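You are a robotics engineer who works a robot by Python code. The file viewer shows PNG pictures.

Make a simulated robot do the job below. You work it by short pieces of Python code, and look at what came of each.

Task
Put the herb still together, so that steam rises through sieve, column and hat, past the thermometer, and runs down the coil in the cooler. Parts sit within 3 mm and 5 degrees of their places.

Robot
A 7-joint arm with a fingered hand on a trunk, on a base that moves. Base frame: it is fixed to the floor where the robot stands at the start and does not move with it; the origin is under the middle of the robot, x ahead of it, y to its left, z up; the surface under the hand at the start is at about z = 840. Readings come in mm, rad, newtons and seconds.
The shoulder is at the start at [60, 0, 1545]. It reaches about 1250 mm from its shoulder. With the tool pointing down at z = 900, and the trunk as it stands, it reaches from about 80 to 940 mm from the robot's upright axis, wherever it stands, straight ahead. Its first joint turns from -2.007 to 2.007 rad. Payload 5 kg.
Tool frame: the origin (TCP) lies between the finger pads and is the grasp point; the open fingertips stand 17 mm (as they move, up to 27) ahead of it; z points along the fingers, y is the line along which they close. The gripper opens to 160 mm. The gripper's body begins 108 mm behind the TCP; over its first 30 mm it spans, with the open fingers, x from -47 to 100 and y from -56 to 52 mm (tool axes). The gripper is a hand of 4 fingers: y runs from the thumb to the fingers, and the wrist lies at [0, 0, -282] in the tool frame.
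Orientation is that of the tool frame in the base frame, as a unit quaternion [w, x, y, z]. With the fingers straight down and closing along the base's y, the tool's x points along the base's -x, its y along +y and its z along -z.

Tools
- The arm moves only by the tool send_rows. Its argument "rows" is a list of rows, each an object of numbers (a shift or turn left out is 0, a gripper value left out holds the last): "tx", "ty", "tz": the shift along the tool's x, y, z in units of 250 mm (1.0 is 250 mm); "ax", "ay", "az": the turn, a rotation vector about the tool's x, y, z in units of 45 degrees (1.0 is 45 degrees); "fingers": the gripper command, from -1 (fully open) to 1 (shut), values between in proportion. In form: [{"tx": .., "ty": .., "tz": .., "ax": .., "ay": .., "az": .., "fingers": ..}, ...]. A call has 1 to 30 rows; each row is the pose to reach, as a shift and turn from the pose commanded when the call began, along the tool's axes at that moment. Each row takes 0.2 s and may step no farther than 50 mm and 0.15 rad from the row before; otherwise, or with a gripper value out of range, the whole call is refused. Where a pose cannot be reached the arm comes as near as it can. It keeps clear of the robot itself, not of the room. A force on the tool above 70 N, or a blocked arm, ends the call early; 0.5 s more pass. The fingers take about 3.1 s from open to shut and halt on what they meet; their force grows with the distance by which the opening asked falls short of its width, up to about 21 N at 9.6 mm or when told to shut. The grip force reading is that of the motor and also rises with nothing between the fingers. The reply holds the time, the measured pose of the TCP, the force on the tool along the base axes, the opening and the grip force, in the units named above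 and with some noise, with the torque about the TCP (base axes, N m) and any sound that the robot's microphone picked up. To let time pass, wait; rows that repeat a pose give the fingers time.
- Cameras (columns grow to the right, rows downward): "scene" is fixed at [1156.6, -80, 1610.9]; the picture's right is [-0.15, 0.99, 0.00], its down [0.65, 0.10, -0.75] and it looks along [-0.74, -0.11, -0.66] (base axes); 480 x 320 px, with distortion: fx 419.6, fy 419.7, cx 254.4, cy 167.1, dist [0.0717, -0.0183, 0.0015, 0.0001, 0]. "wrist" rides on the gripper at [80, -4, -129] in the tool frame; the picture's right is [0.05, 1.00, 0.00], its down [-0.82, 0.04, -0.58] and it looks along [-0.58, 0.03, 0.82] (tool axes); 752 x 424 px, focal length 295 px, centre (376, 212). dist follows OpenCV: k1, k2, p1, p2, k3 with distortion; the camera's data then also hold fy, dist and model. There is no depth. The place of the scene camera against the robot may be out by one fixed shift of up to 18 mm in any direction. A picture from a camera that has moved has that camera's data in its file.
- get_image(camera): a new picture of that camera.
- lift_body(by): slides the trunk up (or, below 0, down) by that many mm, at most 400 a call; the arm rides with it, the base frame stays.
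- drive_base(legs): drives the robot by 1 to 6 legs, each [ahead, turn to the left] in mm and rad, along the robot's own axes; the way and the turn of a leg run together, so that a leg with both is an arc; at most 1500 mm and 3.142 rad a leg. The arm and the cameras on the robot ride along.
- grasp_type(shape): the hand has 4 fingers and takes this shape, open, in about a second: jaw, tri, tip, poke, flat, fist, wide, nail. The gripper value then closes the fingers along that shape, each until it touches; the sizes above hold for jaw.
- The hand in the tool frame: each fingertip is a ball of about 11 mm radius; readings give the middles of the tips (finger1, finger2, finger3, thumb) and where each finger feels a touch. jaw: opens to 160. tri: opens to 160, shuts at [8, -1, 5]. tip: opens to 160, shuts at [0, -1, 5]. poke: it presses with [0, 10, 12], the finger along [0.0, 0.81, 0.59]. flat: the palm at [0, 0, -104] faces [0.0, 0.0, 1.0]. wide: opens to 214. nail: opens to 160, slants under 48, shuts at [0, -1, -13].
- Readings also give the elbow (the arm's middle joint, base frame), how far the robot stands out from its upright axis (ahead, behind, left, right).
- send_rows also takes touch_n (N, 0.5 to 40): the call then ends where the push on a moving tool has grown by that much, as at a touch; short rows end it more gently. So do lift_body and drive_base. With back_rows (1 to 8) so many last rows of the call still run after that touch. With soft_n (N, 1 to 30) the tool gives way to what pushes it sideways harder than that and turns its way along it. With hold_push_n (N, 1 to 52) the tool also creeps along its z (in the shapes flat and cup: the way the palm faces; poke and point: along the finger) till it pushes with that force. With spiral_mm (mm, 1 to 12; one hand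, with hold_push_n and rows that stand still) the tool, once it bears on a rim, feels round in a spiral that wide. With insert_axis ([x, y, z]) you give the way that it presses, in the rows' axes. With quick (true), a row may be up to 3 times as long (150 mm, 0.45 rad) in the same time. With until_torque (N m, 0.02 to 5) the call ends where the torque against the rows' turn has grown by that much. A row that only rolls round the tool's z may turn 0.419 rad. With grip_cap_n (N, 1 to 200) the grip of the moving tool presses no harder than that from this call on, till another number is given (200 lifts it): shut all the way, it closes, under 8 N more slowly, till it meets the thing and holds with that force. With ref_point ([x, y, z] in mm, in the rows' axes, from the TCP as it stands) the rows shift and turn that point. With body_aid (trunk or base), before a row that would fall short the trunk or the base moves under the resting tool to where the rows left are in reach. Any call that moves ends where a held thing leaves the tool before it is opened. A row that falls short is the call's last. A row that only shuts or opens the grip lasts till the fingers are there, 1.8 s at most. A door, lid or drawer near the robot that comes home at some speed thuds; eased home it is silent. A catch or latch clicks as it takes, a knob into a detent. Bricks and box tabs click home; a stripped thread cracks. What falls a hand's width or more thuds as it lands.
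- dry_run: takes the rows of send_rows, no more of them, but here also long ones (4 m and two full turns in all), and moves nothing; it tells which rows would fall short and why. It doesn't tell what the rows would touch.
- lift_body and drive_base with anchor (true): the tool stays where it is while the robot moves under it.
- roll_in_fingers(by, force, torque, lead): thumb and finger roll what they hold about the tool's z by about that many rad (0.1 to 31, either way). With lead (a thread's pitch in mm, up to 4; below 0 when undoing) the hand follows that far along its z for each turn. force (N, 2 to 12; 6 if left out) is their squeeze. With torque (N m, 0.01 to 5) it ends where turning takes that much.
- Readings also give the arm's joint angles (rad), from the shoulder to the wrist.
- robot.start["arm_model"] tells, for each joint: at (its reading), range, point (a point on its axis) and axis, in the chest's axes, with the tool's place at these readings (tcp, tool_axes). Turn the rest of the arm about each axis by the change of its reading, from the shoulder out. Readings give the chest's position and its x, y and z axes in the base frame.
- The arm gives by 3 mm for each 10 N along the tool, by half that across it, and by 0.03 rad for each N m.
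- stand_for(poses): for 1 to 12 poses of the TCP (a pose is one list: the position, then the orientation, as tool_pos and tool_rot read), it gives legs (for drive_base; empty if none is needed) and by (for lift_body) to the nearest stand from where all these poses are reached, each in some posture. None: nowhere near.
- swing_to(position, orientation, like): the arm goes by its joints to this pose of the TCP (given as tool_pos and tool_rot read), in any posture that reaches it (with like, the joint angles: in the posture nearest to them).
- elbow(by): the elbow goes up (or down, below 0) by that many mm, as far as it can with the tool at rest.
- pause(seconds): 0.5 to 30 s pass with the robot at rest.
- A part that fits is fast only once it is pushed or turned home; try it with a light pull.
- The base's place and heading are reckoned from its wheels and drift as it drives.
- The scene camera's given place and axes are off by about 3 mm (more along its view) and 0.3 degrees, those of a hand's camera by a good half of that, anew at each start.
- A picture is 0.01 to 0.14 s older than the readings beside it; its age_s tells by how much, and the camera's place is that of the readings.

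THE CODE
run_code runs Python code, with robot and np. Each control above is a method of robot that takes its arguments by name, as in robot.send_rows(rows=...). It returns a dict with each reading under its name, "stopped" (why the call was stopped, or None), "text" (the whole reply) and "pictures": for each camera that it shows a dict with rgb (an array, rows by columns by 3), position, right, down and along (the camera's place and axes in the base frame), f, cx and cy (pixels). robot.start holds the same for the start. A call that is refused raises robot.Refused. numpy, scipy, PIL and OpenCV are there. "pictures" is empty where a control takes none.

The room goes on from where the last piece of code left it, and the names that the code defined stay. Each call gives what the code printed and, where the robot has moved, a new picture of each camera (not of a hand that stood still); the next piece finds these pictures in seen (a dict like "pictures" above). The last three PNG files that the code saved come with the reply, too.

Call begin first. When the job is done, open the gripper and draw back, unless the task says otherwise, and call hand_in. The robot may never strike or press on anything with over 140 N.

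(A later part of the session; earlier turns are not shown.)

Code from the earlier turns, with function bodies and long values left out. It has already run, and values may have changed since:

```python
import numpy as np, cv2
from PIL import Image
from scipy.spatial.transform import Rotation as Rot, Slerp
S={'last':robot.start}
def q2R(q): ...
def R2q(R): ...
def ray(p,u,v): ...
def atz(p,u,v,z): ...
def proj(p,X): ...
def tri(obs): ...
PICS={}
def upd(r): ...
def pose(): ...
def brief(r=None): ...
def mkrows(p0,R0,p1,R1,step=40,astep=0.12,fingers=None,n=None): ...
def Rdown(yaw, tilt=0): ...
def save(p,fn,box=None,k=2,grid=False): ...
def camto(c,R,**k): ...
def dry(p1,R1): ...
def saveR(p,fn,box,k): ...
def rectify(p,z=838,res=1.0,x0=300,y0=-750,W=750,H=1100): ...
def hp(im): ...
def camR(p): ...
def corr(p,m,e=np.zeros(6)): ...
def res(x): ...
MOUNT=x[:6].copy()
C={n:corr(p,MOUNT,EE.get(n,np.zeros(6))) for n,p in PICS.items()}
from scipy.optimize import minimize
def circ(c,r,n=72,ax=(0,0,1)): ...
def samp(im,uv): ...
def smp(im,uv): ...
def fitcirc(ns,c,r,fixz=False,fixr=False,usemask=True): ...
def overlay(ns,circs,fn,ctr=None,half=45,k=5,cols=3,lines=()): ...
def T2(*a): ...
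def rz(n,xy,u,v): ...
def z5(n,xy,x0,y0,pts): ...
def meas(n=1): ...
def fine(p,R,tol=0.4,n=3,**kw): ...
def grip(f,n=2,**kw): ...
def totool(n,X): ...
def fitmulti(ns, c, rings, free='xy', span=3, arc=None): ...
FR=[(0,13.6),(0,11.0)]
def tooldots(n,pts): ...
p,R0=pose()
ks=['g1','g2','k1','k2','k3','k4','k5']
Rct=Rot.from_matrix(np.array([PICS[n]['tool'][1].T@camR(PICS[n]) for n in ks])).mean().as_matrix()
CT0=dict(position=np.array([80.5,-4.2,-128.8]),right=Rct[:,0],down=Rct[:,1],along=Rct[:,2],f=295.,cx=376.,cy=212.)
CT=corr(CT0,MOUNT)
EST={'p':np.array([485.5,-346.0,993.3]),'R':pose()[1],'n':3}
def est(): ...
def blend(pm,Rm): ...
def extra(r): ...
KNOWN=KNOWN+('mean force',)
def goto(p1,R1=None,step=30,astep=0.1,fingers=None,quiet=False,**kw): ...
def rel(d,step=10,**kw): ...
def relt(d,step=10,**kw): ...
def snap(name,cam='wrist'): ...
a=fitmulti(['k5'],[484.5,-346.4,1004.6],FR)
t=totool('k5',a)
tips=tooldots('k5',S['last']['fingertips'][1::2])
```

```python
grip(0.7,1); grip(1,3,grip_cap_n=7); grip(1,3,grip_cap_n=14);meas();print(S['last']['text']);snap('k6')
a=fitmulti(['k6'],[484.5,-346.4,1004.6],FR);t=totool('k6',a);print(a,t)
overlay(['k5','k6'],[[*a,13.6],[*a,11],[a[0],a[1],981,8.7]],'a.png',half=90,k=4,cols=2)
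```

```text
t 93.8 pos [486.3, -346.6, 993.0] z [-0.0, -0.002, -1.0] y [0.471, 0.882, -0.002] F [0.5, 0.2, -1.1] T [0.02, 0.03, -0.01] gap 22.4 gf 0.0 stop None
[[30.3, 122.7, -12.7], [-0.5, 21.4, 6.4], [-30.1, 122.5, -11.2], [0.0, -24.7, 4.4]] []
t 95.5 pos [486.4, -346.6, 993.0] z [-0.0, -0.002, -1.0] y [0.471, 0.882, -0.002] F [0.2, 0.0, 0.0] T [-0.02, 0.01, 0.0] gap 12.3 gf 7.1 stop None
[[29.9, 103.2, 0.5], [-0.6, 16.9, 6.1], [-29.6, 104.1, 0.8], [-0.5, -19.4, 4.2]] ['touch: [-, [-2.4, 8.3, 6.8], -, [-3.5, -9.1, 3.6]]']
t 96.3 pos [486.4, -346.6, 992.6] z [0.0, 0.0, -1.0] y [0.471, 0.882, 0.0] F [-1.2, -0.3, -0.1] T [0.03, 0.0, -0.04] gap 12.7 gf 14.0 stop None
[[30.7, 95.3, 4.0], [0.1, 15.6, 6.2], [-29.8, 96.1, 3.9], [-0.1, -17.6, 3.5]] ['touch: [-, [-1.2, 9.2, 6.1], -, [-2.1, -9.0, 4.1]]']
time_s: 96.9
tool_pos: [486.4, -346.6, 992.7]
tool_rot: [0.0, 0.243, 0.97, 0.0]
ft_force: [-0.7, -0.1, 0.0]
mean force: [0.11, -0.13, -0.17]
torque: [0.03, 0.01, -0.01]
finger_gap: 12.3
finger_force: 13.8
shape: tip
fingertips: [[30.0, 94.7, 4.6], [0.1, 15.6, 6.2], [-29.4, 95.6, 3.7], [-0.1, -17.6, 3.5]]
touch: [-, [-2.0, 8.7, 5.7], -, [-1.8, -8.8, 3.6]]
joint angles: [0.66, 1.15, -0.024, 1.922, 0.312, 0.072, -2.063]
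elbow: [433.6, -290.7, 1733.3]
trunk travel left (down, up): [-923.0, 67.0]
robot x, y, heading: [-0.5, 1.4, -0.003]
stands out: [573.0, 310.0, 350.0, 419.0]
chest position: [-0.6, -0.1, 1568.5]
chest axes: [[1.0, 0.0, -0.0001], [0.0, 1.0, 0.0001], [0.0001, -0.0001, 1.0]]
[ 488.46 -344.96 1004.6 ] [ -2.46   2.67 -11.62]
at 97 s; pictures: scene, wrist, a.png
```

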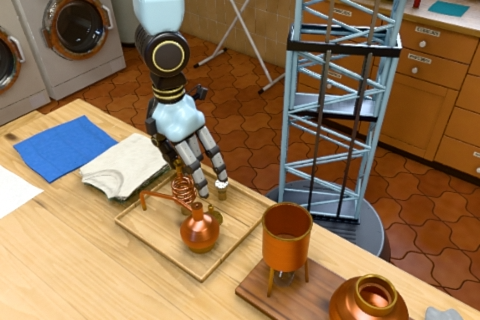

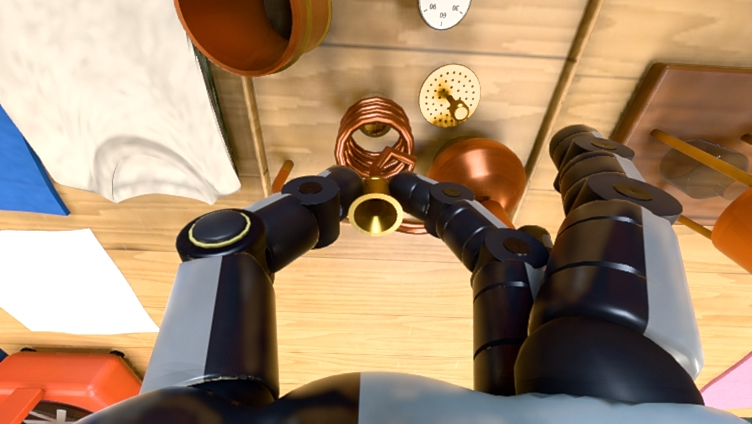

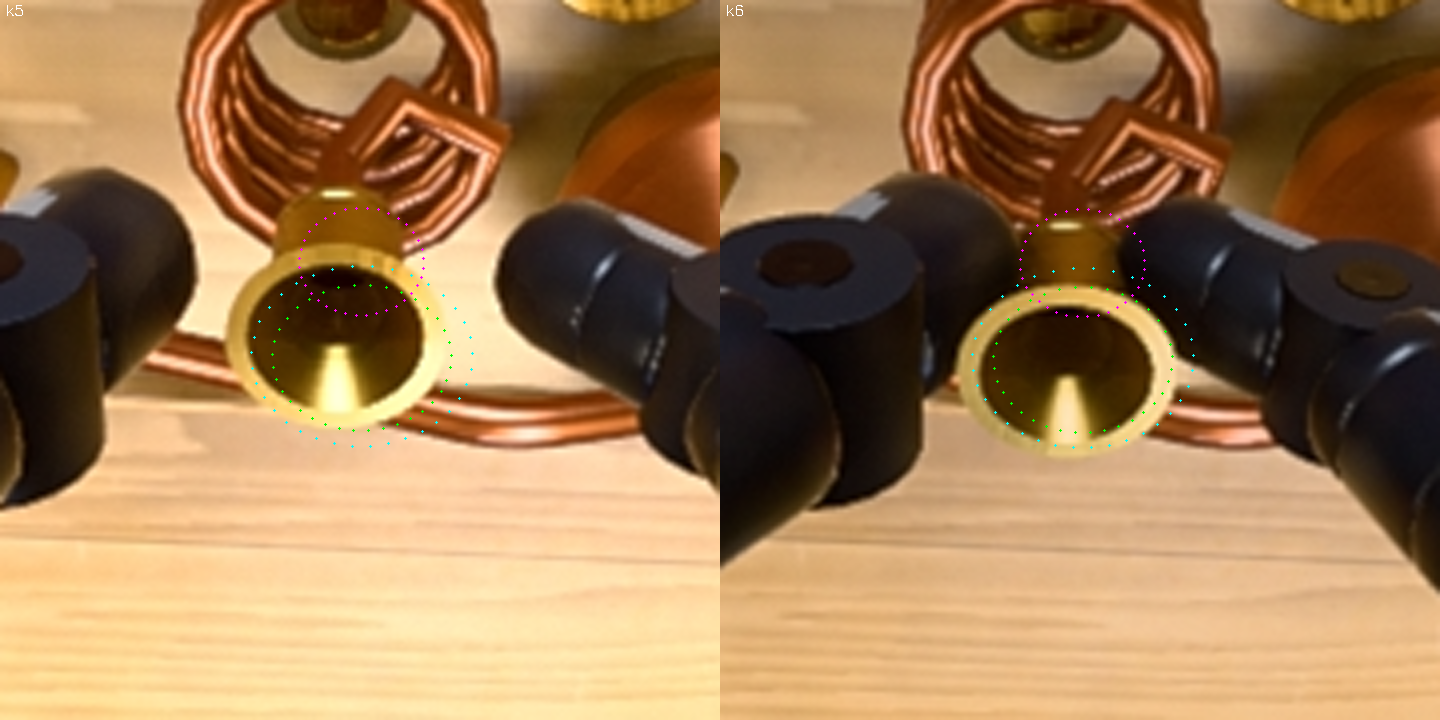

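```python
def touch(): 
    return [l for l in S['last']['text'].split('\n') if l.startswith(('touch','mean'))]
KNOWN=KNOWN+('touch:',)
a=fitmulti(['k6'],[489,-348,1004.6],FR);print(a,totool('k6',a))
rel([0,0,12],step=3);meas(4);print(touch());snap('k7')
a=fitmulti(['k7'],[489,-348,1016.6],FR);print(a,totool('k7',a))
overlay(['k6','k7'],[[*a,13.6],[*a,11],[a[0],a[1],981,8.7]],'a.png',half=110,k=3,cols=2)
```

```text
[ 489.56 -347.73 1004.6 ] [ -4.74   0.75 -11.61]
t 98.5 pos [486.4, -347.4, 1004.7] z [0.0, 0.0, -1.0] y [0.471, 0.882, 0.0] F [-0.3, 0.2, -1.2] T [0.01, 0.04, -0.01] gap 12.3 gf 13.7 stop None
   est [ 485.25 -346.38 1004.94]
['mean force: [0.06, 0.2, -1.07]', 'touch: [-, [-2.1, 9.2, 5.8], -, [-2.2, -8.7, 4.5]]']
[ 490.05 -348.33 1016.6 ] [ -5.06   0.64 -11.56]
at 101 s; pictures: scene, wrist, a.png
```

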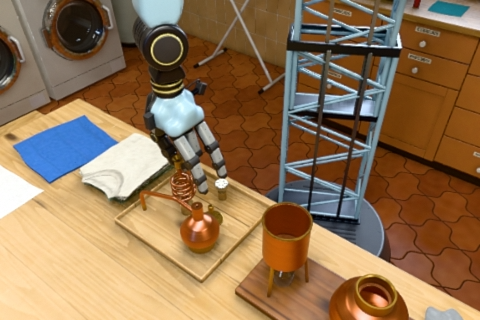

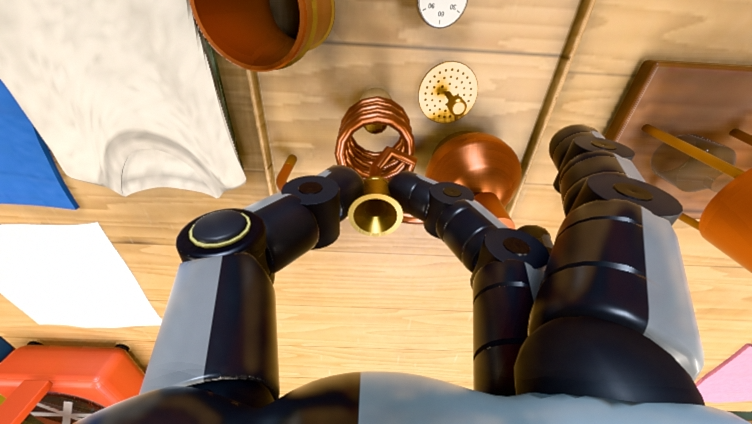

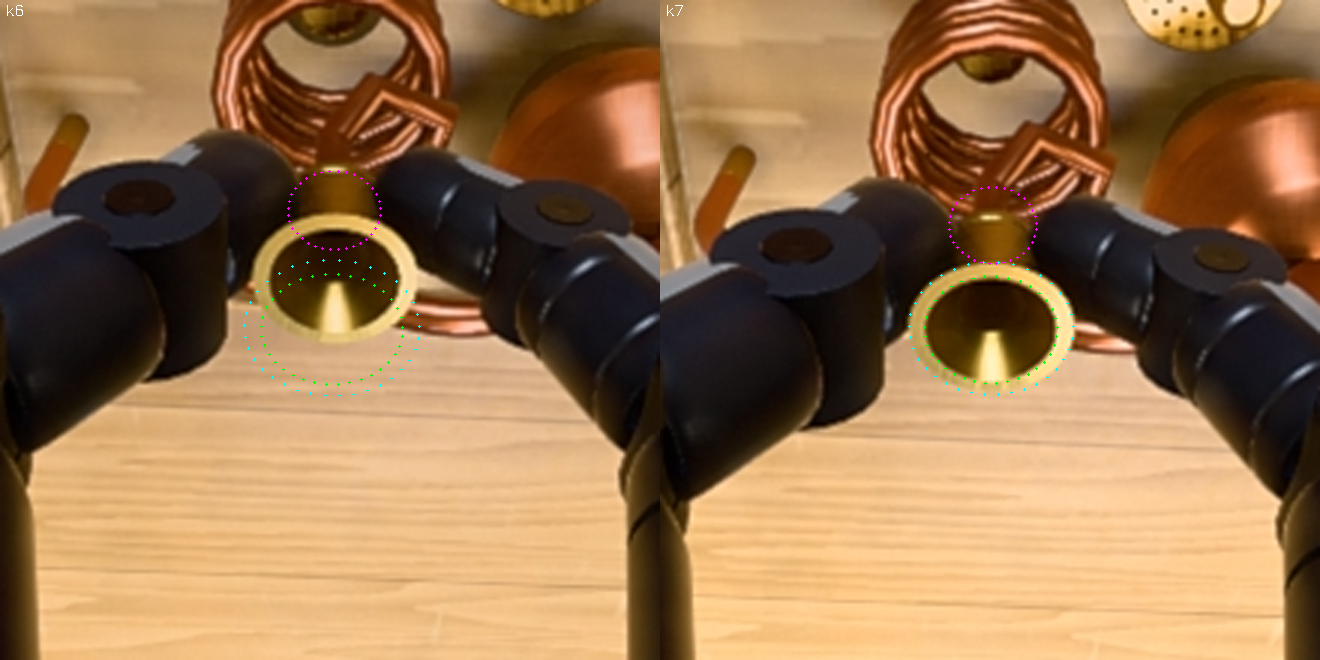

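```python
upd(robot.pause(seconds=12));print(touch());snap('k8')
a=fitmulti(['k8'],[489,-348,1016.6],FR);print(a,totool('k8',a))
d=np.abs(C['k8']['rgb'].astype(int)-C['k7']['rgb']).clip(0,60)*4
Image.fromarray(np.hstack([cv2.resize(x[70:260,290:460].astype(np.uint8),None,fx=3,fy=3,interpolation=cv2.INTER_CUBIC) for x in (C['k7']['rgb'],C['k8']['rgb'],d)])).save('a.png')
```

```text
['mean force: [0.07, 0.3, -1.03]', 'touch: [-, [-1.7, 8.6, 5.7], -, [-1.3, -9.0, 4.2]]']
[ 490.06 -348.31 1016.6 ] [ -5.06   0.66 -11.56]
at 113 s; pictures: scene, wrist, a.png
```

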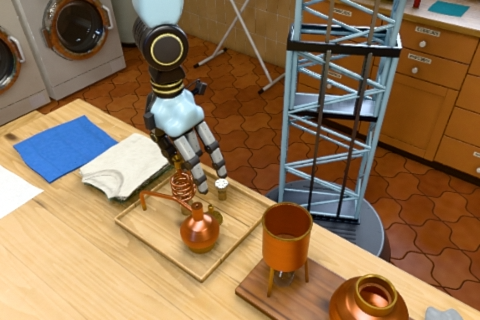

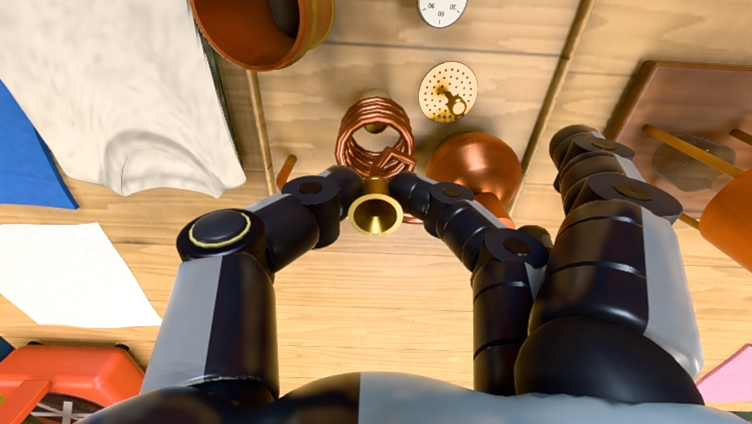

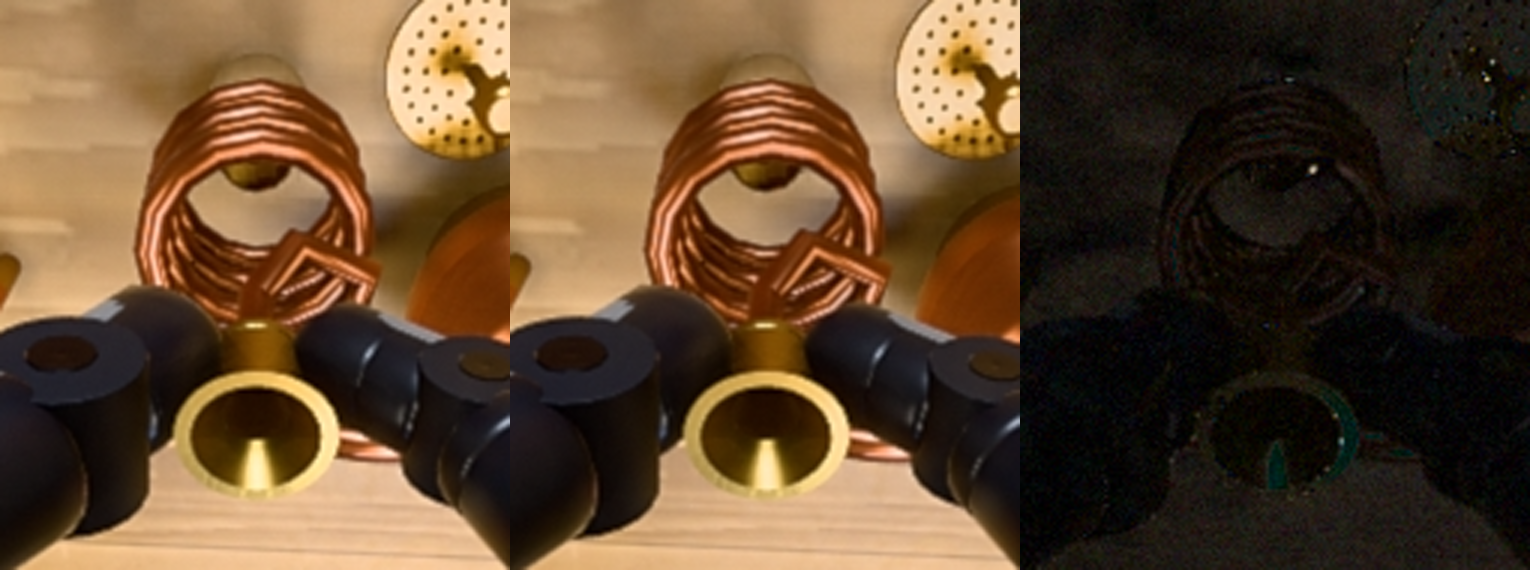

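```python
rel([0,0,30],step=3);meas(3);print(touch());snap('k9')
rel([0,0,170],step=10);meas(3);print(touch());snap('k10')
Image.fromarray(np.hstack([cv2.resize(C[n]['rgb'][70:260,320:430],None,fx=4,fy=4,interpolation=cv2.INTER_CUBIC) for n in ('k5','k8','k9','k10')])).save('a.png')
save(snap('sc2','scene'),'b.png',(130,0,250,160),6)
```

```text
t 114.9 pos [484.9, -346.4, 1035.4] z [-0.0, -0.002, -1.0] y [0.471, 0.882, -0.002] F [0.3, 0.5, -1.6] T [-0.01, 0.0, 0.0] gap 12.2 gf 14.1 stop None
   est [ 485.21 -346.51 1035.1 ]
['mean force: [0.09, -0.07, -1.1]', 'touch: [-, [-1.6, 8.5, 6.0], -, [-2.7, -8.2, 4.5]]']
t 120.4 pos [485.8, -346.5, 1203.2] z [-0.0, -0.002, -1.0] y [0.471, 0.882, -0.002] F [-0.1, 0.2, -0.6] T [0.0, 0.02, -0.01] gap 12.6 gf 13.9 stop None
   est [ 485.29 -346.47 1204.36]
['mean force: [-0.05, -0.02, -1.36]', 'touch: [-, [-2.1, 9.2, 5.8], -, [-1.5, -7.1, 4.8]]']
at 122 s; pictures: scene, wrist, a.png, b.png
```

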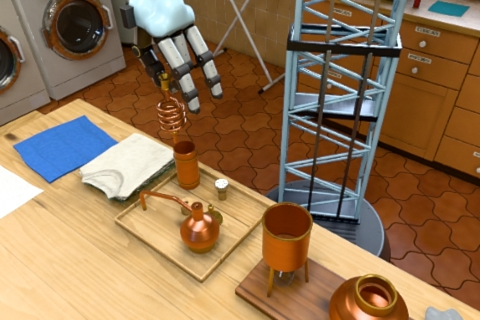

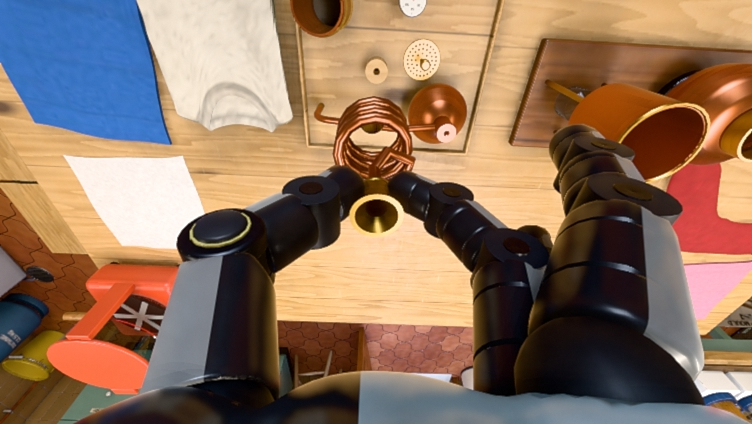

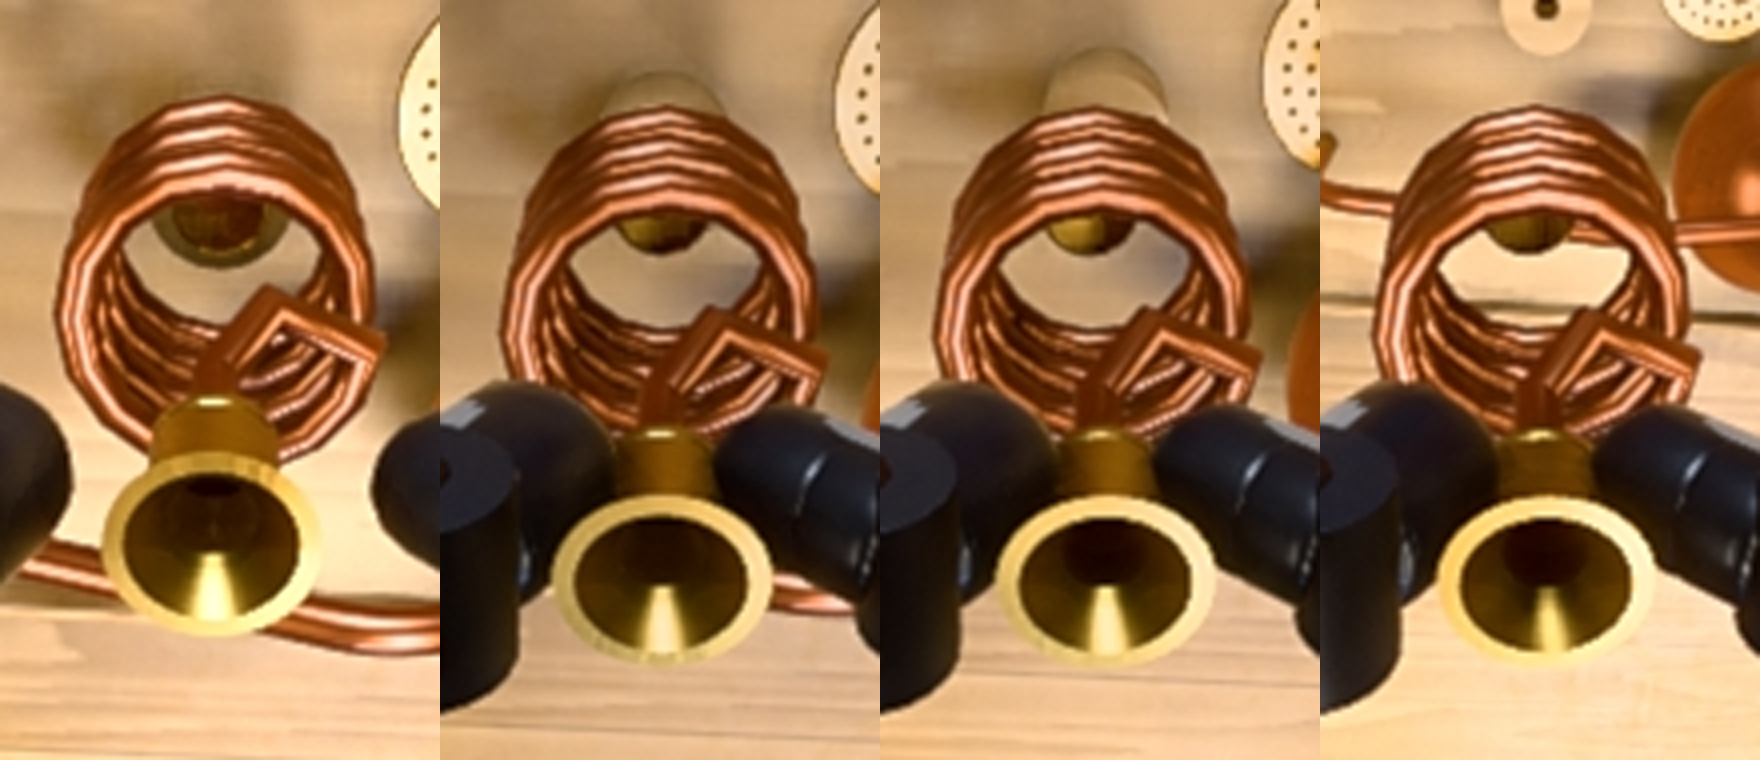

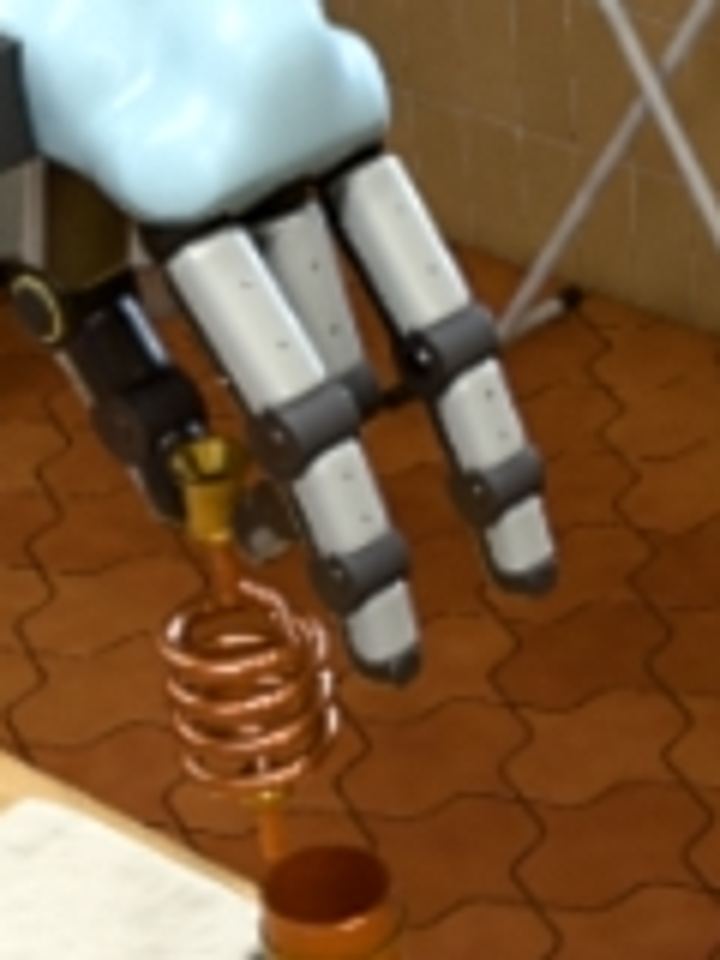

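```python
def toolpic(n):
    q=dict(CT);q['rgb']=C[n]['rgb'];C[n+'T']=q;return n+'T'
def edgefit(n,c,r,ang,free=(0,1),span=3):
    im=cv2.GaussianBlur(C[n]['rgb'].astype(np.float32),(0,0),0.6);t=np.radians(ang)
    def f(d):
        cc=np.array(c,float);cc[list(free)]+=d
        uv=proj(C[n],cc+r*np.stack([np.cos(t),np.sin(t),0*t],1));tt=np.gradient(uv,axis=0);nn=np.stack([tt[:,1],-tt[:,0]],1);nn/=np.linalg.norm(nn,axis=1)[:,None]
        return -np.linalg.norm(smp(im,uv+.6*nn)-smp(im,uv-.6*nn),axis=1).mean()
    import itertools
    G=np.array(list(itertools.product(*[np.arange(-span,span+.1,.5)]*len(free))));d0=G[np.argmin([f(d) for d in G])]
    o=minimize(f,d0,method='Nelder-Mead',options=dict(initial_simplex=np.vstack([d0,d0+0.3*np.eye(len(free))]),xatol=.01))
    cc=np.array(c,float);cc[list(free)]+=o.x;return cc
n=toolpic('k10')
top=fitmulti([n],[-5,0.7,-11.5],FR);bot=edgefit(n,[1.4,-3,115],10,np.arange(110,251,5));print(top,bot)
overlay([n],[[*bot,10],[*top,13.6],[*top,11]],'a.png',half=70,k=6,cols=1,ctr=(top*.6+bot*.4))
hc=fitmulti(['k10'],[483.3,-346.6,874.5],[(0,15.2),(0,4.5)]);print(hc)
print(fitcirc(['k10'],hc,4.5,fixz=True))
```

```text
[ -5.32   1.29 -11.5 ] [  0.06  -3.5  115.  ]
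[ 483.25 -346.76  874.5 ]
[ 483.46 -346.75  874.5     4.2 ]
at 122 s; pictures: a.png
```

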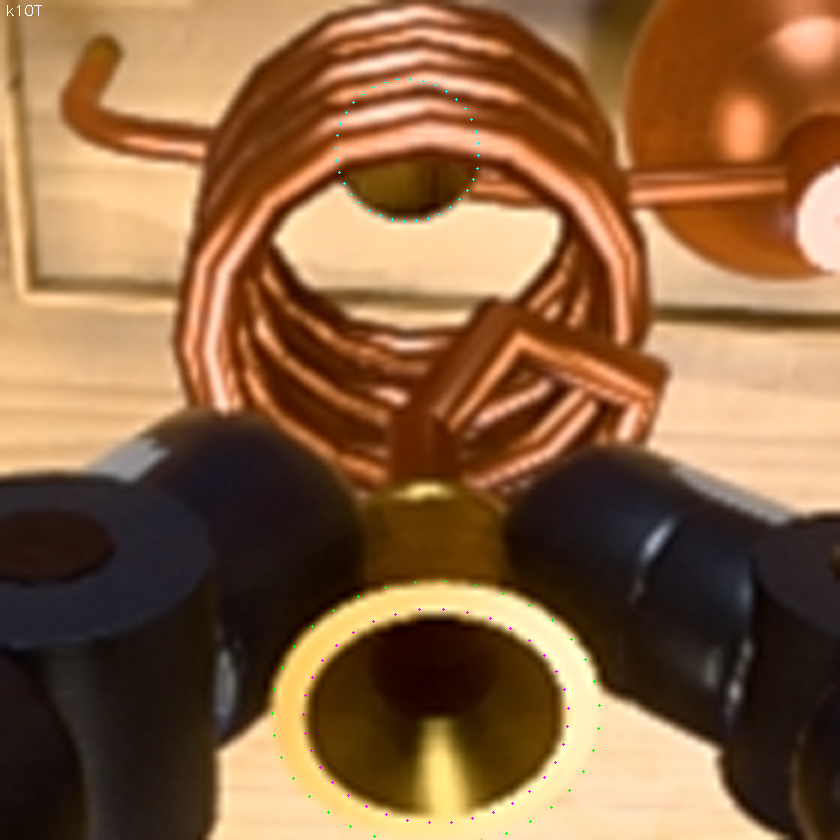

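```python
def upright(Rn,axis):
    a=np.array(axis,float);a/=np.linalg.norm(a);v=np.cross(a,[0,0,1]);s=np.linalg.norm(v)
    return Rn@Rot.from_rotvec(v/s*np.arcsin(s)).as_matrix()
SK=np.array([648.2,-95.1,958.5])
Rc=upright(Rdown(-28),bot-top)
goto(np.array([SK[0],SK[1],1095])-Rc@bot,Rc,step=12);meas(3);print(touch());snap('k11')
n=toolpic('k11')
top=fitmulti([n],top,FR);bot=edgefit(n,bot,10,np.arange(110,251,5));print(top,bot)
P,R=est();print('top',P+R@top,'bot',P+R@bot)
overlay(['k11'],[[*SK,11],[*SK,7.5],[648.2,-95,1035.5,42.4],[*(P+R@bot),10]],'a.png',half=80,k=6,cols=1)
```

```text
t 127.5 pos [642.9, -94.6, 1211.9] z [0.05, 0.019, -0.999] y [0.465, 0.884, 0.04] F [-0.4, -0.9, -1.3] T [0.01, 0.01, -0.02] gap 12.5 gf 14.8 stop None
   est [ 643.32  -93.92 1210.6 ]
['mean force: [-0.22, -0.04, -1.02]', 'touch: [-, [-2.0, 9.1, 5.9], -, [-1.3, -7.8, 3.9]]']
[ -5.86   1.5  -11.5 ] [  2.8   -2.21 115.  ]
top [ 648.43  -95.92 1222.42] bot [ 645.75  -93.05 1095.63]
at 129 s; pictures: scene, wrist, a.png
```

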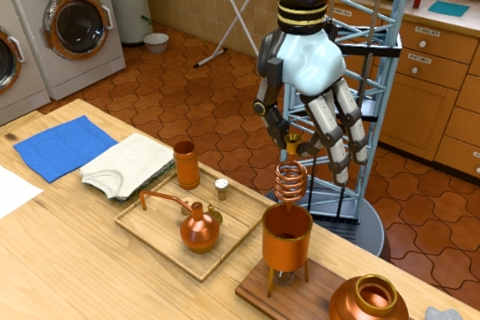

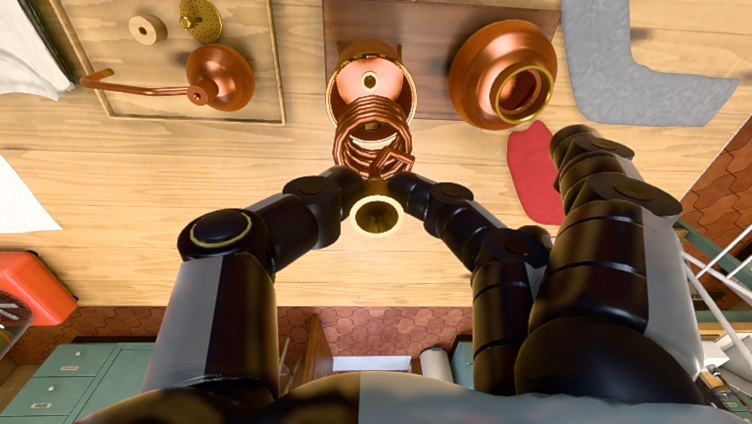

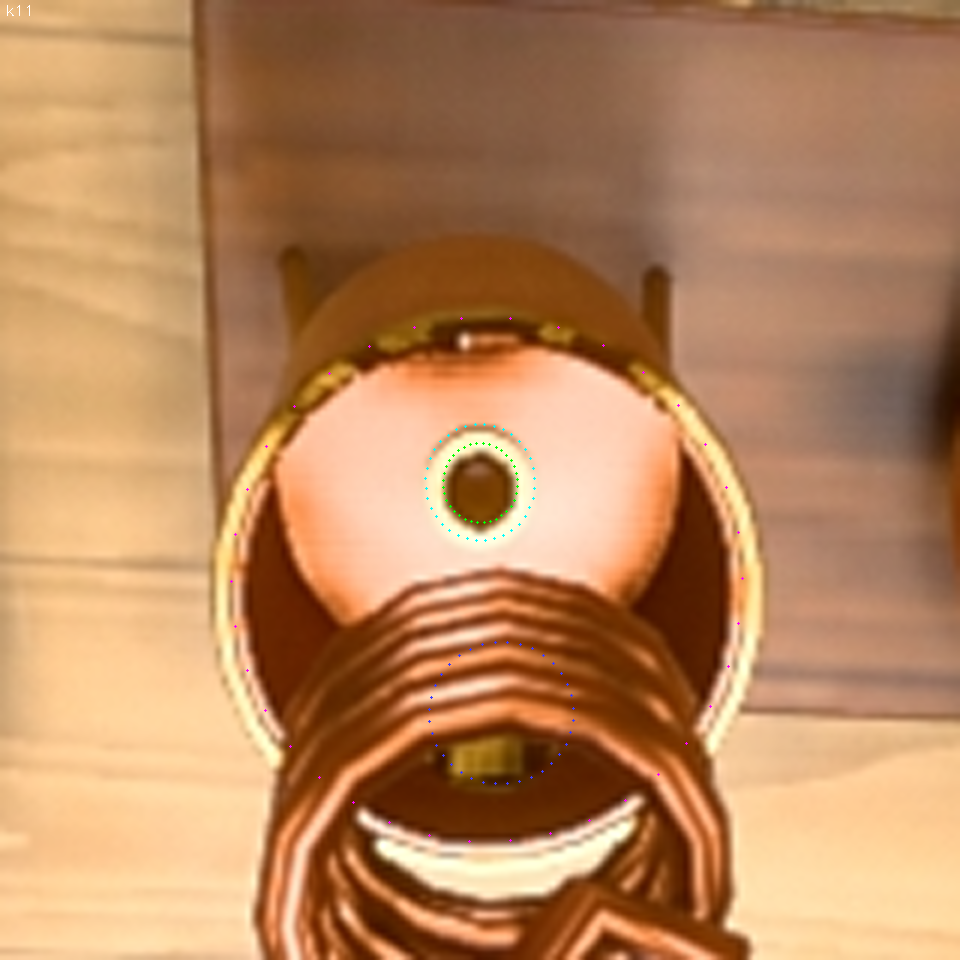

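```python
def shift(a,b,box,sr=6):
    x0,y0,x1,y1=box
    A=cv2.cvtColor(C[a]['rgb'],cv2.COLOR_RGB2GRAY).astype(np.float32);B=cv2.cvtColor(C[b]['rgb'],cv2.COLOR_RGB2GRAY).astype(np.float32)
    A=A-cv2.GaussianBlur(A,(0,0),2);B=B-cv2.GaussianBlur(B,(0,0),2)
    c=cv2.matchTemplate(B[y0-sr:y1+sr,x0-sr:x1+sr],A[y0:y1,x0:x1],cv2.TM_CCOEFF_NORMED);j,i=np.unravel_index(c.argmax(),c.shape)
    if not(0<i<2*sr and 0<j<2*sr): return None
    return np.array([i-sr+(c[j,i-1]-c[j,i+1])/2/(c[j,i-1]-2*c[j,i]+c[j,i+1]),j-sr+(c[j-1,i]-c[j+1,i])/2/(c[j-1,i]-2*c[j,i]+c[j+1,i]),c.max()])
print(shift('k10','k11',(352,100,396,122)),shift('k10','k11',(378,146,408,166)),shift('k10','k11',(352,196,402,232)))
print(fitmulti(['k11'],SK,[(0,11),(0,7.5)]), fitmulti(['k11'],[648.2,-95.1,1034],[(0,46.2),(1,42.4)]))
print(fitmulti(['k11'],[732.4,63.9,988],[(0.5,33),(-1,29.1)]))
```

```text
[-1.49 -1.25  0.74] [-0.69 -1.07  0.62] [0.32 0.98 0.84]
[649.59 -95.91 958.5 ] [ 651.44  -97.14 1034.  ]
[733.4   62.52 988.  ]
at 129 s; pictures: none, as the robot has not moved
```

```python
EST['p']=EST['p']-[1.2,-1.0,0];EST['n']=6
top=np.array([-5.9,1.5,-11.5]);bot=np.array([1.8,-5.0,115])
Rc=upright(Rdown(-28),bot-top)
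goto(np.array([SK[0],SK[1],1095])-Rc@bot,Rc,step=5,astep=0.01)
goto(np.array([SK[0],SK[1],1020])-Rc@bot,Rc,step=8);meas(3);print(touch());snap('k12')
for a in ('k10','k11'): print(shift(a,'k12',(352,100,396,122)),shift(a,'k12',(378,146,408,166)),shift(a,'k12',(352,196,402,232)))
P,R=est();print('top',P+R@top,'bot',P+R@bot)
print(fitmulti(['k12'],[732.4,63.9,988],[(0.5,33),(-1,29.1)]))
overlay(['k12'],[[*SK,11],[*SK,7.5],[648.2,-95,1035.5,42.4],[*(P+R@bot),10]],'a.png',half=90,k=5,cols=1)
save(snap('sc3','scene'),'b.png',(230,120,350,300),6)
```

```text
t 130.1 pos [646.2, -94.5, 1211.5] z [0.08, 0.017, -0.997] y [0.466, 0.883, 0.053] F [-0.1, -0.2, -1.0] T [-0.01, 0.01, -0.03] gap 12.5 gf 14.3 stop None
   est [ 643.7   -93.63 1210.25]
t 132.5 pos [645.2, -93.4, 1135.3] z [0.079, 0.019, -0.997] y [0.468, 0.882, 0.054] F [-0.9, -0.1, -1.5] T [0.01, -0.03, -0.01] gap 12.5 gf 14.0 stop None
   est [ 643.53  -93.45 1135.05]
['mean force: [-0.01, 0.01, -1.11]', 'touch: [-, [-1.6, 8.8, 6.0], -, [-1.7, -8.3, 5.3]]']
[-1.18 -2.12  0.72] [-0.77 -1.65  0.52] [0.4  1.44 0.8 ]
[ 0.25 -0.86  0.9 ] [-0.02 -0.77  0.83] [0.09 0.43 0.87]
top [ 648.5   -95.13 1147.14] bot [ 648.54  -95.05 1020.24]
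[732.56  64.04 988.  ]
at 134 s; pictures: scene, wrist, a.png, b.png
```

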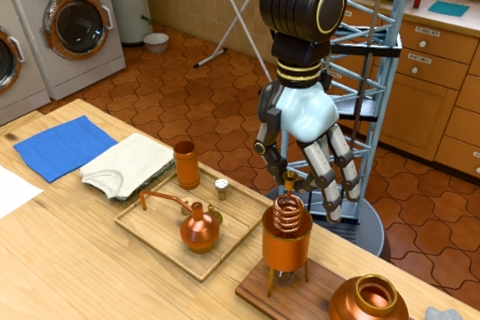

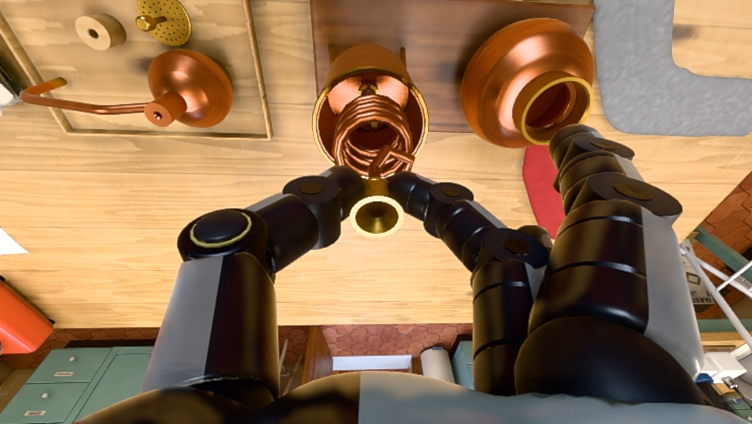

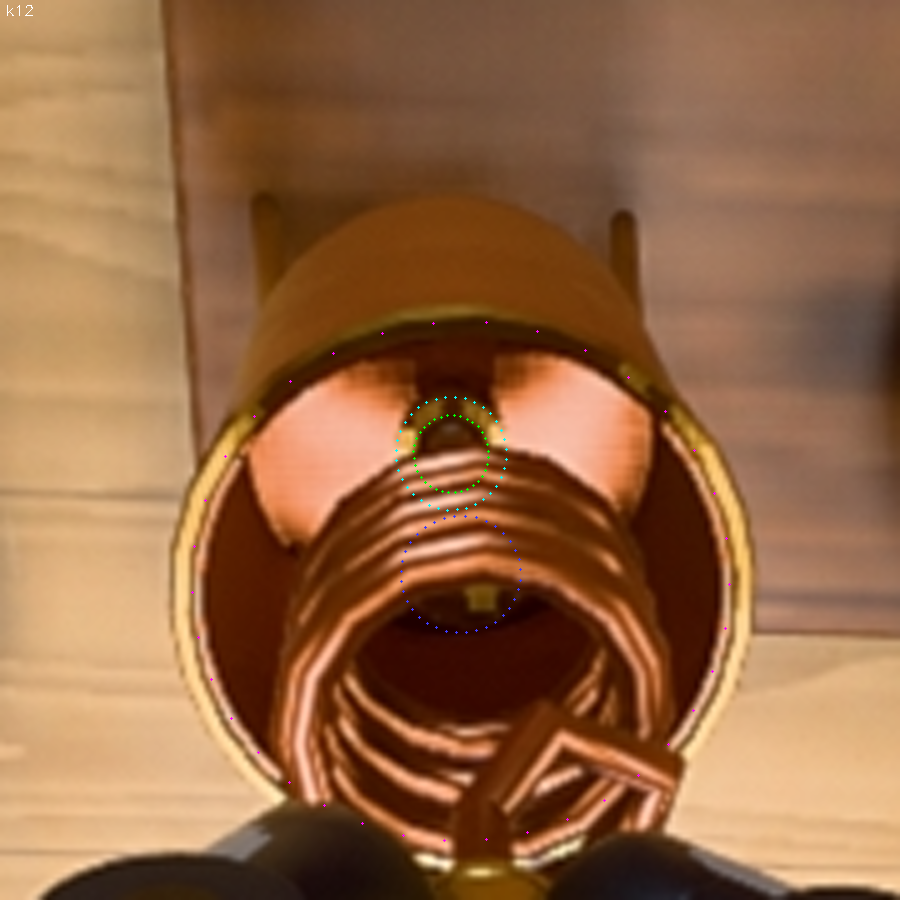

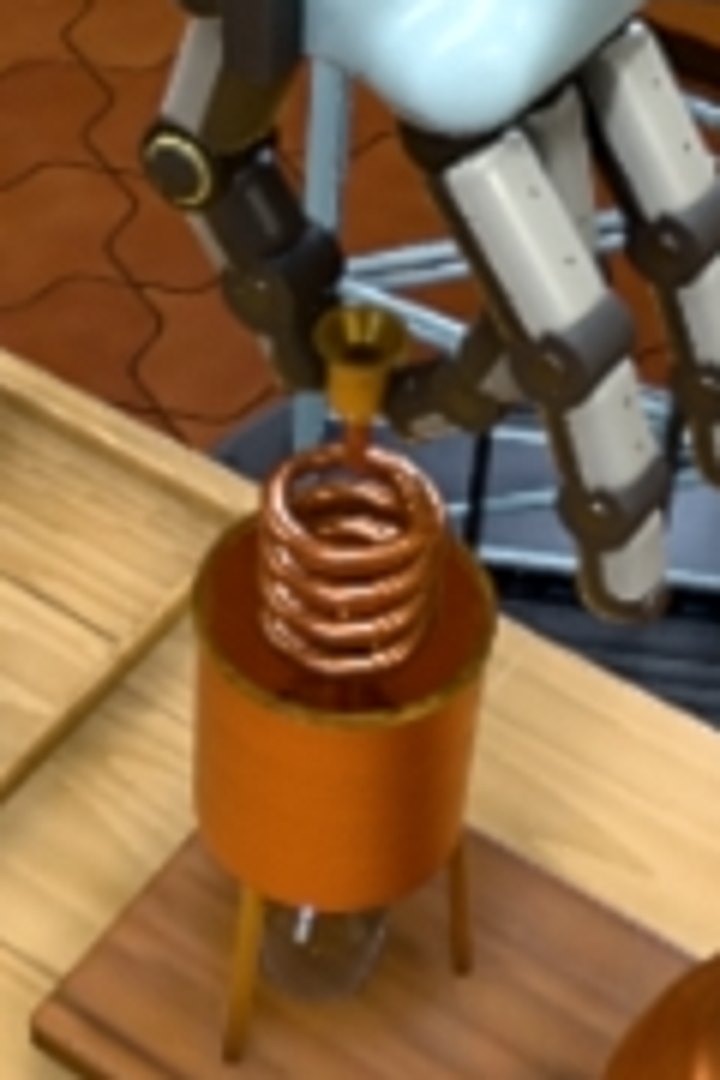

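```python
top=np.array([-6.1,1.5,-11.5]);bot=np.array([2.9,-4.8,115]);tipc=bot+(bot-top)*28/126.5
P,R=est();d=SK-(P+R@tipc);print(d)
rel([d[0],d[1],-22],step=4)
r=rel([0,0,-24],step=1.5,touch_n=2.0);meas(3);print(touch());snap('k13')
P,R=est();print('bot',P+R@bot)
print(shift('k12','k13',(352,100,396,122)),shift('k12','k13',(378,146,408,166)),shift('k12','k13',(352,196,402,232)))
```

```text
[  0.75  -0.93 -33.58]
t 135.6 pos [645.1, -95.4, 1113.1] z [0.079, 0.019, -0.997] y [0.468, 0.882, 0.054] F [-0.5, 0.0, -1.5] T [0.02, 0.02, 0.0] gap 12.5 gf 13.4 stop None
   est [ 644.4   -94.58 1113.22]
t 139.4 pos [644.9, -93.9, 1089.6] z [0.079, 0.019, -0.997] y [0.468, 0.882, 0.054] F [0.0, 0.3, -0.8] T [0.0, -0.01, 0.0] gap 12.5 gf 14.0 stop None
   est [ 644.48  -94.46 1089.28]
['mean force: [-0.08, -0.17, -1.27]', 'touch: [-, [-1.8, 9.3, 6.1], -, [-2.3, -8.1, 5.0]]']
bot [648.59 -95.25 974.15]
[0.27 1.19 0.49] [-0.3   0.64  0.88] [ 0.11 -0.16  0.94]
at 141 s; pictures: scene, wrist
```

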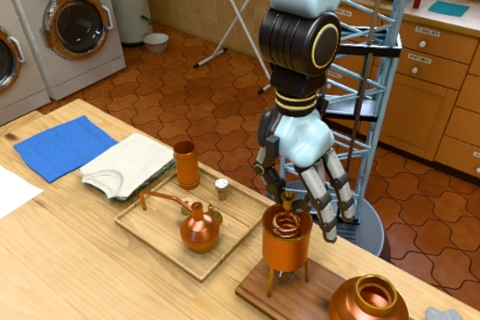

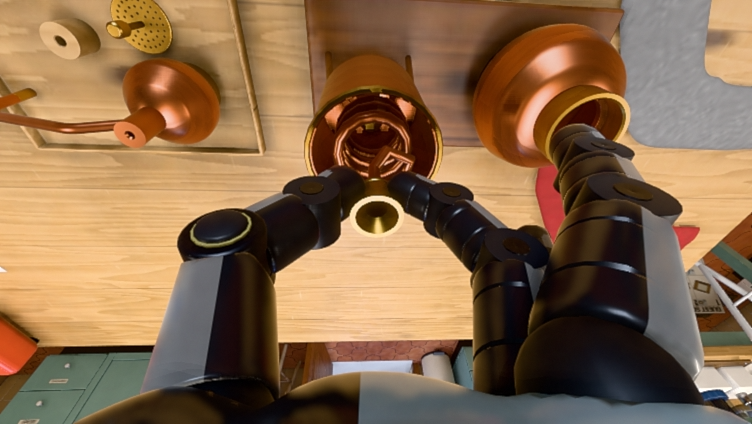

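```python
r=rel([0,0,-16],step=1.0,touch_n=2.5);meas(3);print(touch());snap('k14')
P,R=est();print('bot',P+R@bot,'top',P+R@top)
print(shift('k13','k14',(378,146,408,166)),shift('k13','k14',(352,196,402,232)))
```

```text
!! ["stopped in row 14: the force on the tool changed by as much as was asked; the commanded pose now lies on the row's line, as far along as the tool got"]
t 144.3 pos [647.0, -95.5, 1077.8] z [0.079, 0.019, -0.997] y [0.468, 0.882, 0.054] F [0.3, 0.6, 1.4] T [-0.02, -0.02, -0.02] gap 12.7 gf 13.7 stop stopped in row 14: the force on the tool changed by as much as was asked; the commanded pose now lies on the row's line, as far along as the tool got
   est [ 647.   -95.5 1077.8]
['mean force: [-0.3, 0.11, 0.97]', 'touch: [-, [-1.6, 9.7, 5.8], -, [-2.1, -7.5, 4.5]]']
bot [650.76 -95.59 962.66] top [ 651.61  -96.5  1089.63]
[-0.01 -0.15  0.89] [-0.25  0.95  0.96]
at 146 s; pictures: scene, wrist
```

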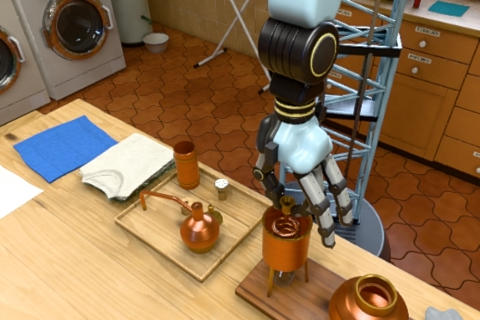

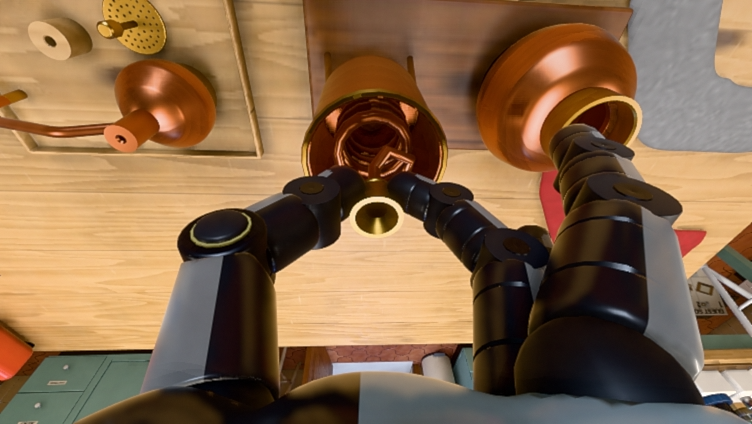

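```python
EST['p']=np.array([645.0,-94.6,1077.6]);EST['n']=4
grip(0.75,2);grip(0.45,2);snap('k15')
rel([0,0,50],step=8);snap('k16')
goto([640,-92,1150],Rdown(-28,15),step=10,astep=.06);snap('k17')
a=fitmulti(['k15','k16','k17'],[648.2,-95.1,1089],FR,'xyz',2);print(a)
for n in ['k15','k16','k17']: print(fitmulti([n],[648.2,-95.1,1089],FR))
overlay(['k15','k16','k17'],[[*a,13.6],[*a,11],[648.2,-95,1035.5,42.4]],'a.png',half=100,k=3,cols=3)
```

```text
t 147.2 pos [647.1, -95.5, 1077.6] z [0.079, 0.019, -0.997] y [0.468, 0.882, 0.054] F [0.1, 0.0, -0.4] T [-0.01, -0.02, -0.02] gap 18.9 gf 0.1 stop None
[[29.6, 95.8, 3.6], [0.0, 19.9, 5.5], [-29.8, 96.3, 3.1], [0.5, -21.6, 4.2]] []
t 148.4 pos [647.1, -95.6, 1077.6] z [0.079, 0.019, -0.997] y [0.468, 0.882, 0.054] F [0.2, -0.1, -0.3] T [0.03, 0.0, 0.02] gap 43.5 gf 0.0 stop None
[[29.6, 125.1, -15.3], [0.0, 32.1, 5.7], [-30.2, 123.9, -14.3], [0.0, -33.8, 3.9]] []
t 150.4 pos [645.6, -96.1, 1128.3] z [0.079, 0.019, -0.997] y [0.468, 0.882, 0.054] F [0.2, -0.7, 0.1] T [-0.01, 0.0, 0.0] gap 43.5 gf 0.1 stop None
   est [ 645.12  -94.9  1127.74]
t 152.3 pos [640.6, -92.1, 1151.8] z [-0.231, 0.115, -0.966] y [0.467, 0.884, -0.007] F [0.4, -1.1, -0.3] T [-0.02, 0.02, -0.02] gap 43.3 gf 0.0 stop None
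   est [ 640.1   -92.02 1150.3 ]
[ 650.11  -94.96 1088.95]
[ 650.07  -94.86 1089.  ]
[ 650.31  -95.21 1089.  ]
[ 649.68  -94.72 1089.  ]
at 152 s; pictures: scene, wrist, a.png
```

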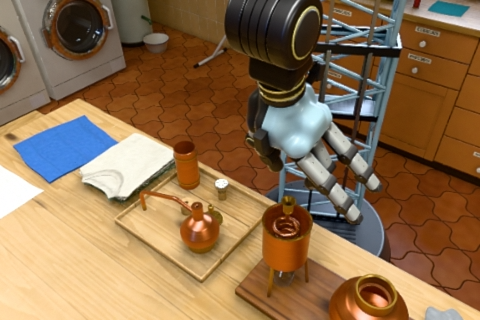

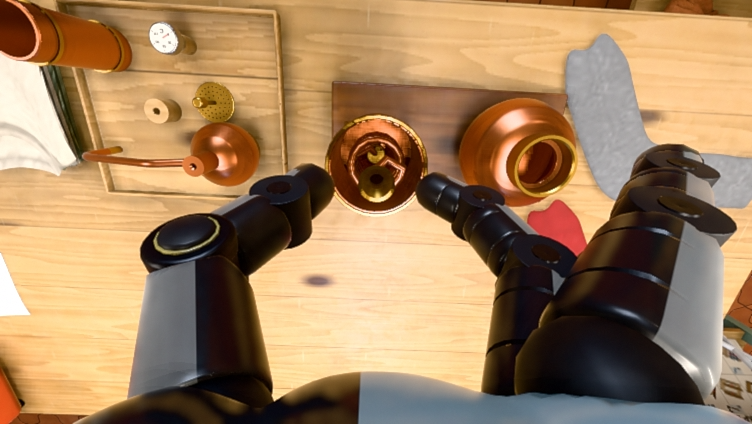

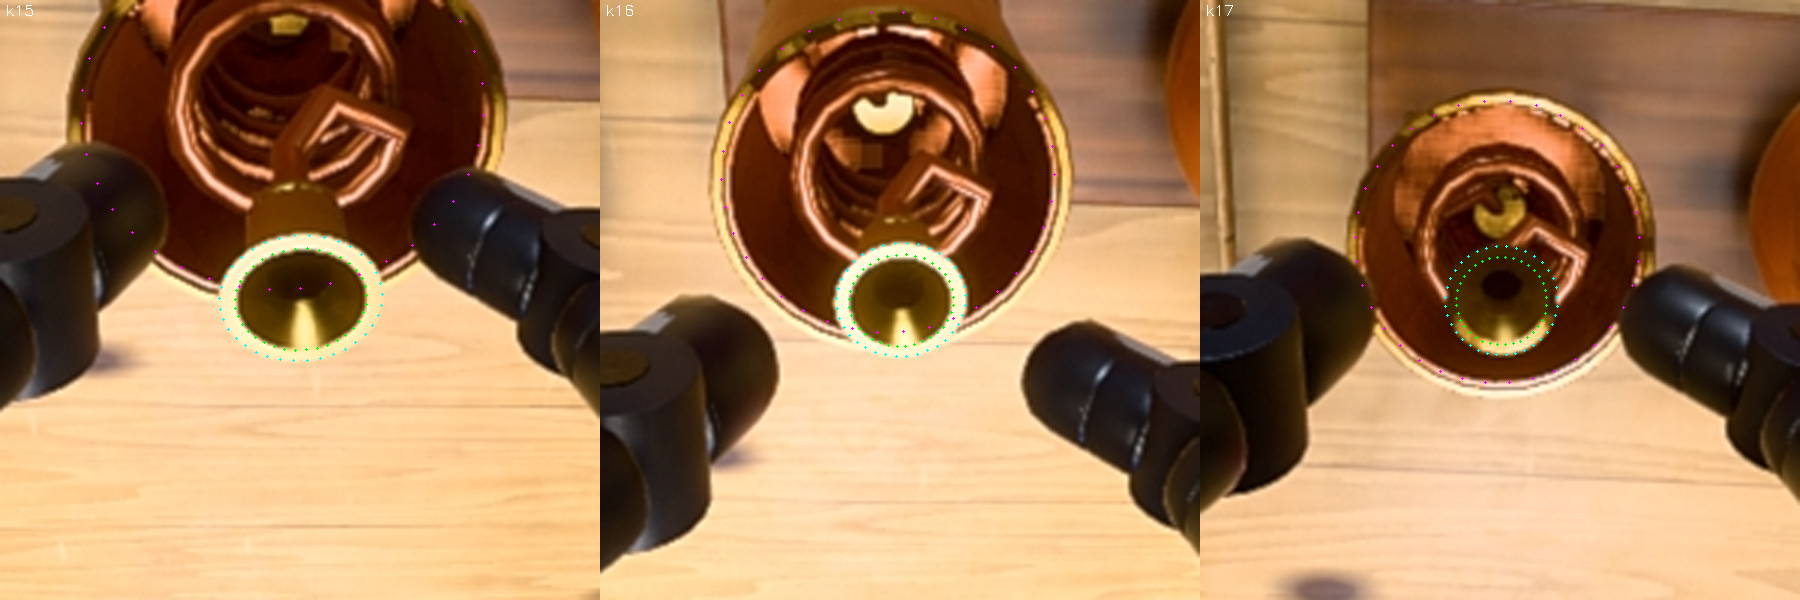

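```python
FUN=np.array([649.6,-95.0,1089.0])
goto([560,-220,1160],Rdown(-15,0),step=25)
goto([502.4,-280,1060],Rdown(-10,0),step=25)
r=upd(robot.grasp_type(shape='tri'));print(r['fingertips'])
for g in (0.3,0.6,0.8,1.0):
    r=upd(robot.send_rows(rows=[dict(fingers=g)]*2));print(g,r['finger_gap'],r['finger_force'],r['fingertips'])
    if g==0.8: save(snap('tri'),'a.png')
```

```text
t 154.5 pos [560.2, -219.8, 1159.4] z [0.002, 0.002, -1.0] y [0.26, 0.966, 0.002] F [-0.4, -0.9, -0.5] T [0.03, -0.03, 0.01] gap 43.3 gf 0.0 stop None
   est [ 560.07 -219.93 1159.8 ]
t 156.4 pos [503.0, -283.1, 1060.6] z [-0.004, 0.002, -1.0] y [0.175, 0.985, 0.002] F [-0.8, 0.7, -0.6] T [0.03, -0.02, 0.02] gap 43.3 gf 0.0 stop None
   est [ 502.6  -281.03 1060.2 ]
[[30.1, 92.1, 6.2], [0.6, 88.1, 6.8], [-29.8, 125.4, -14.7], [0.3, -89.3, 5.6]]
0.3 56.7 0.1 [[30.4, 38.9, 6.7], [0.3, 37.3, 6.6], [-30.0, 123.2, -15.4], [0.2, -41.3, 4.3]]
0.6 30.7 0.1 [[30.5, 25.1, 6.3], [0.1, 23.8, 5.5], [-30.0, 123.2, -12.9], [0.4, -27.2, 2.9]]
0.8 16.0 0.0 [[30.1, 18.2, 6.1], [-0.1, 19.2, 5.8], [-30.1, 125.1, -15.2], [0.1, -20.9, 3.4]]
1.0 0.0 14.2 [[30.2, -0.8, 2.0], [-0.2, 10.1, 6.8], [-29.7, 115.2, -6.6], [0.0, -6.4, 2.7]]
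at 165 s; pictures: scene, wrist, a.png
```

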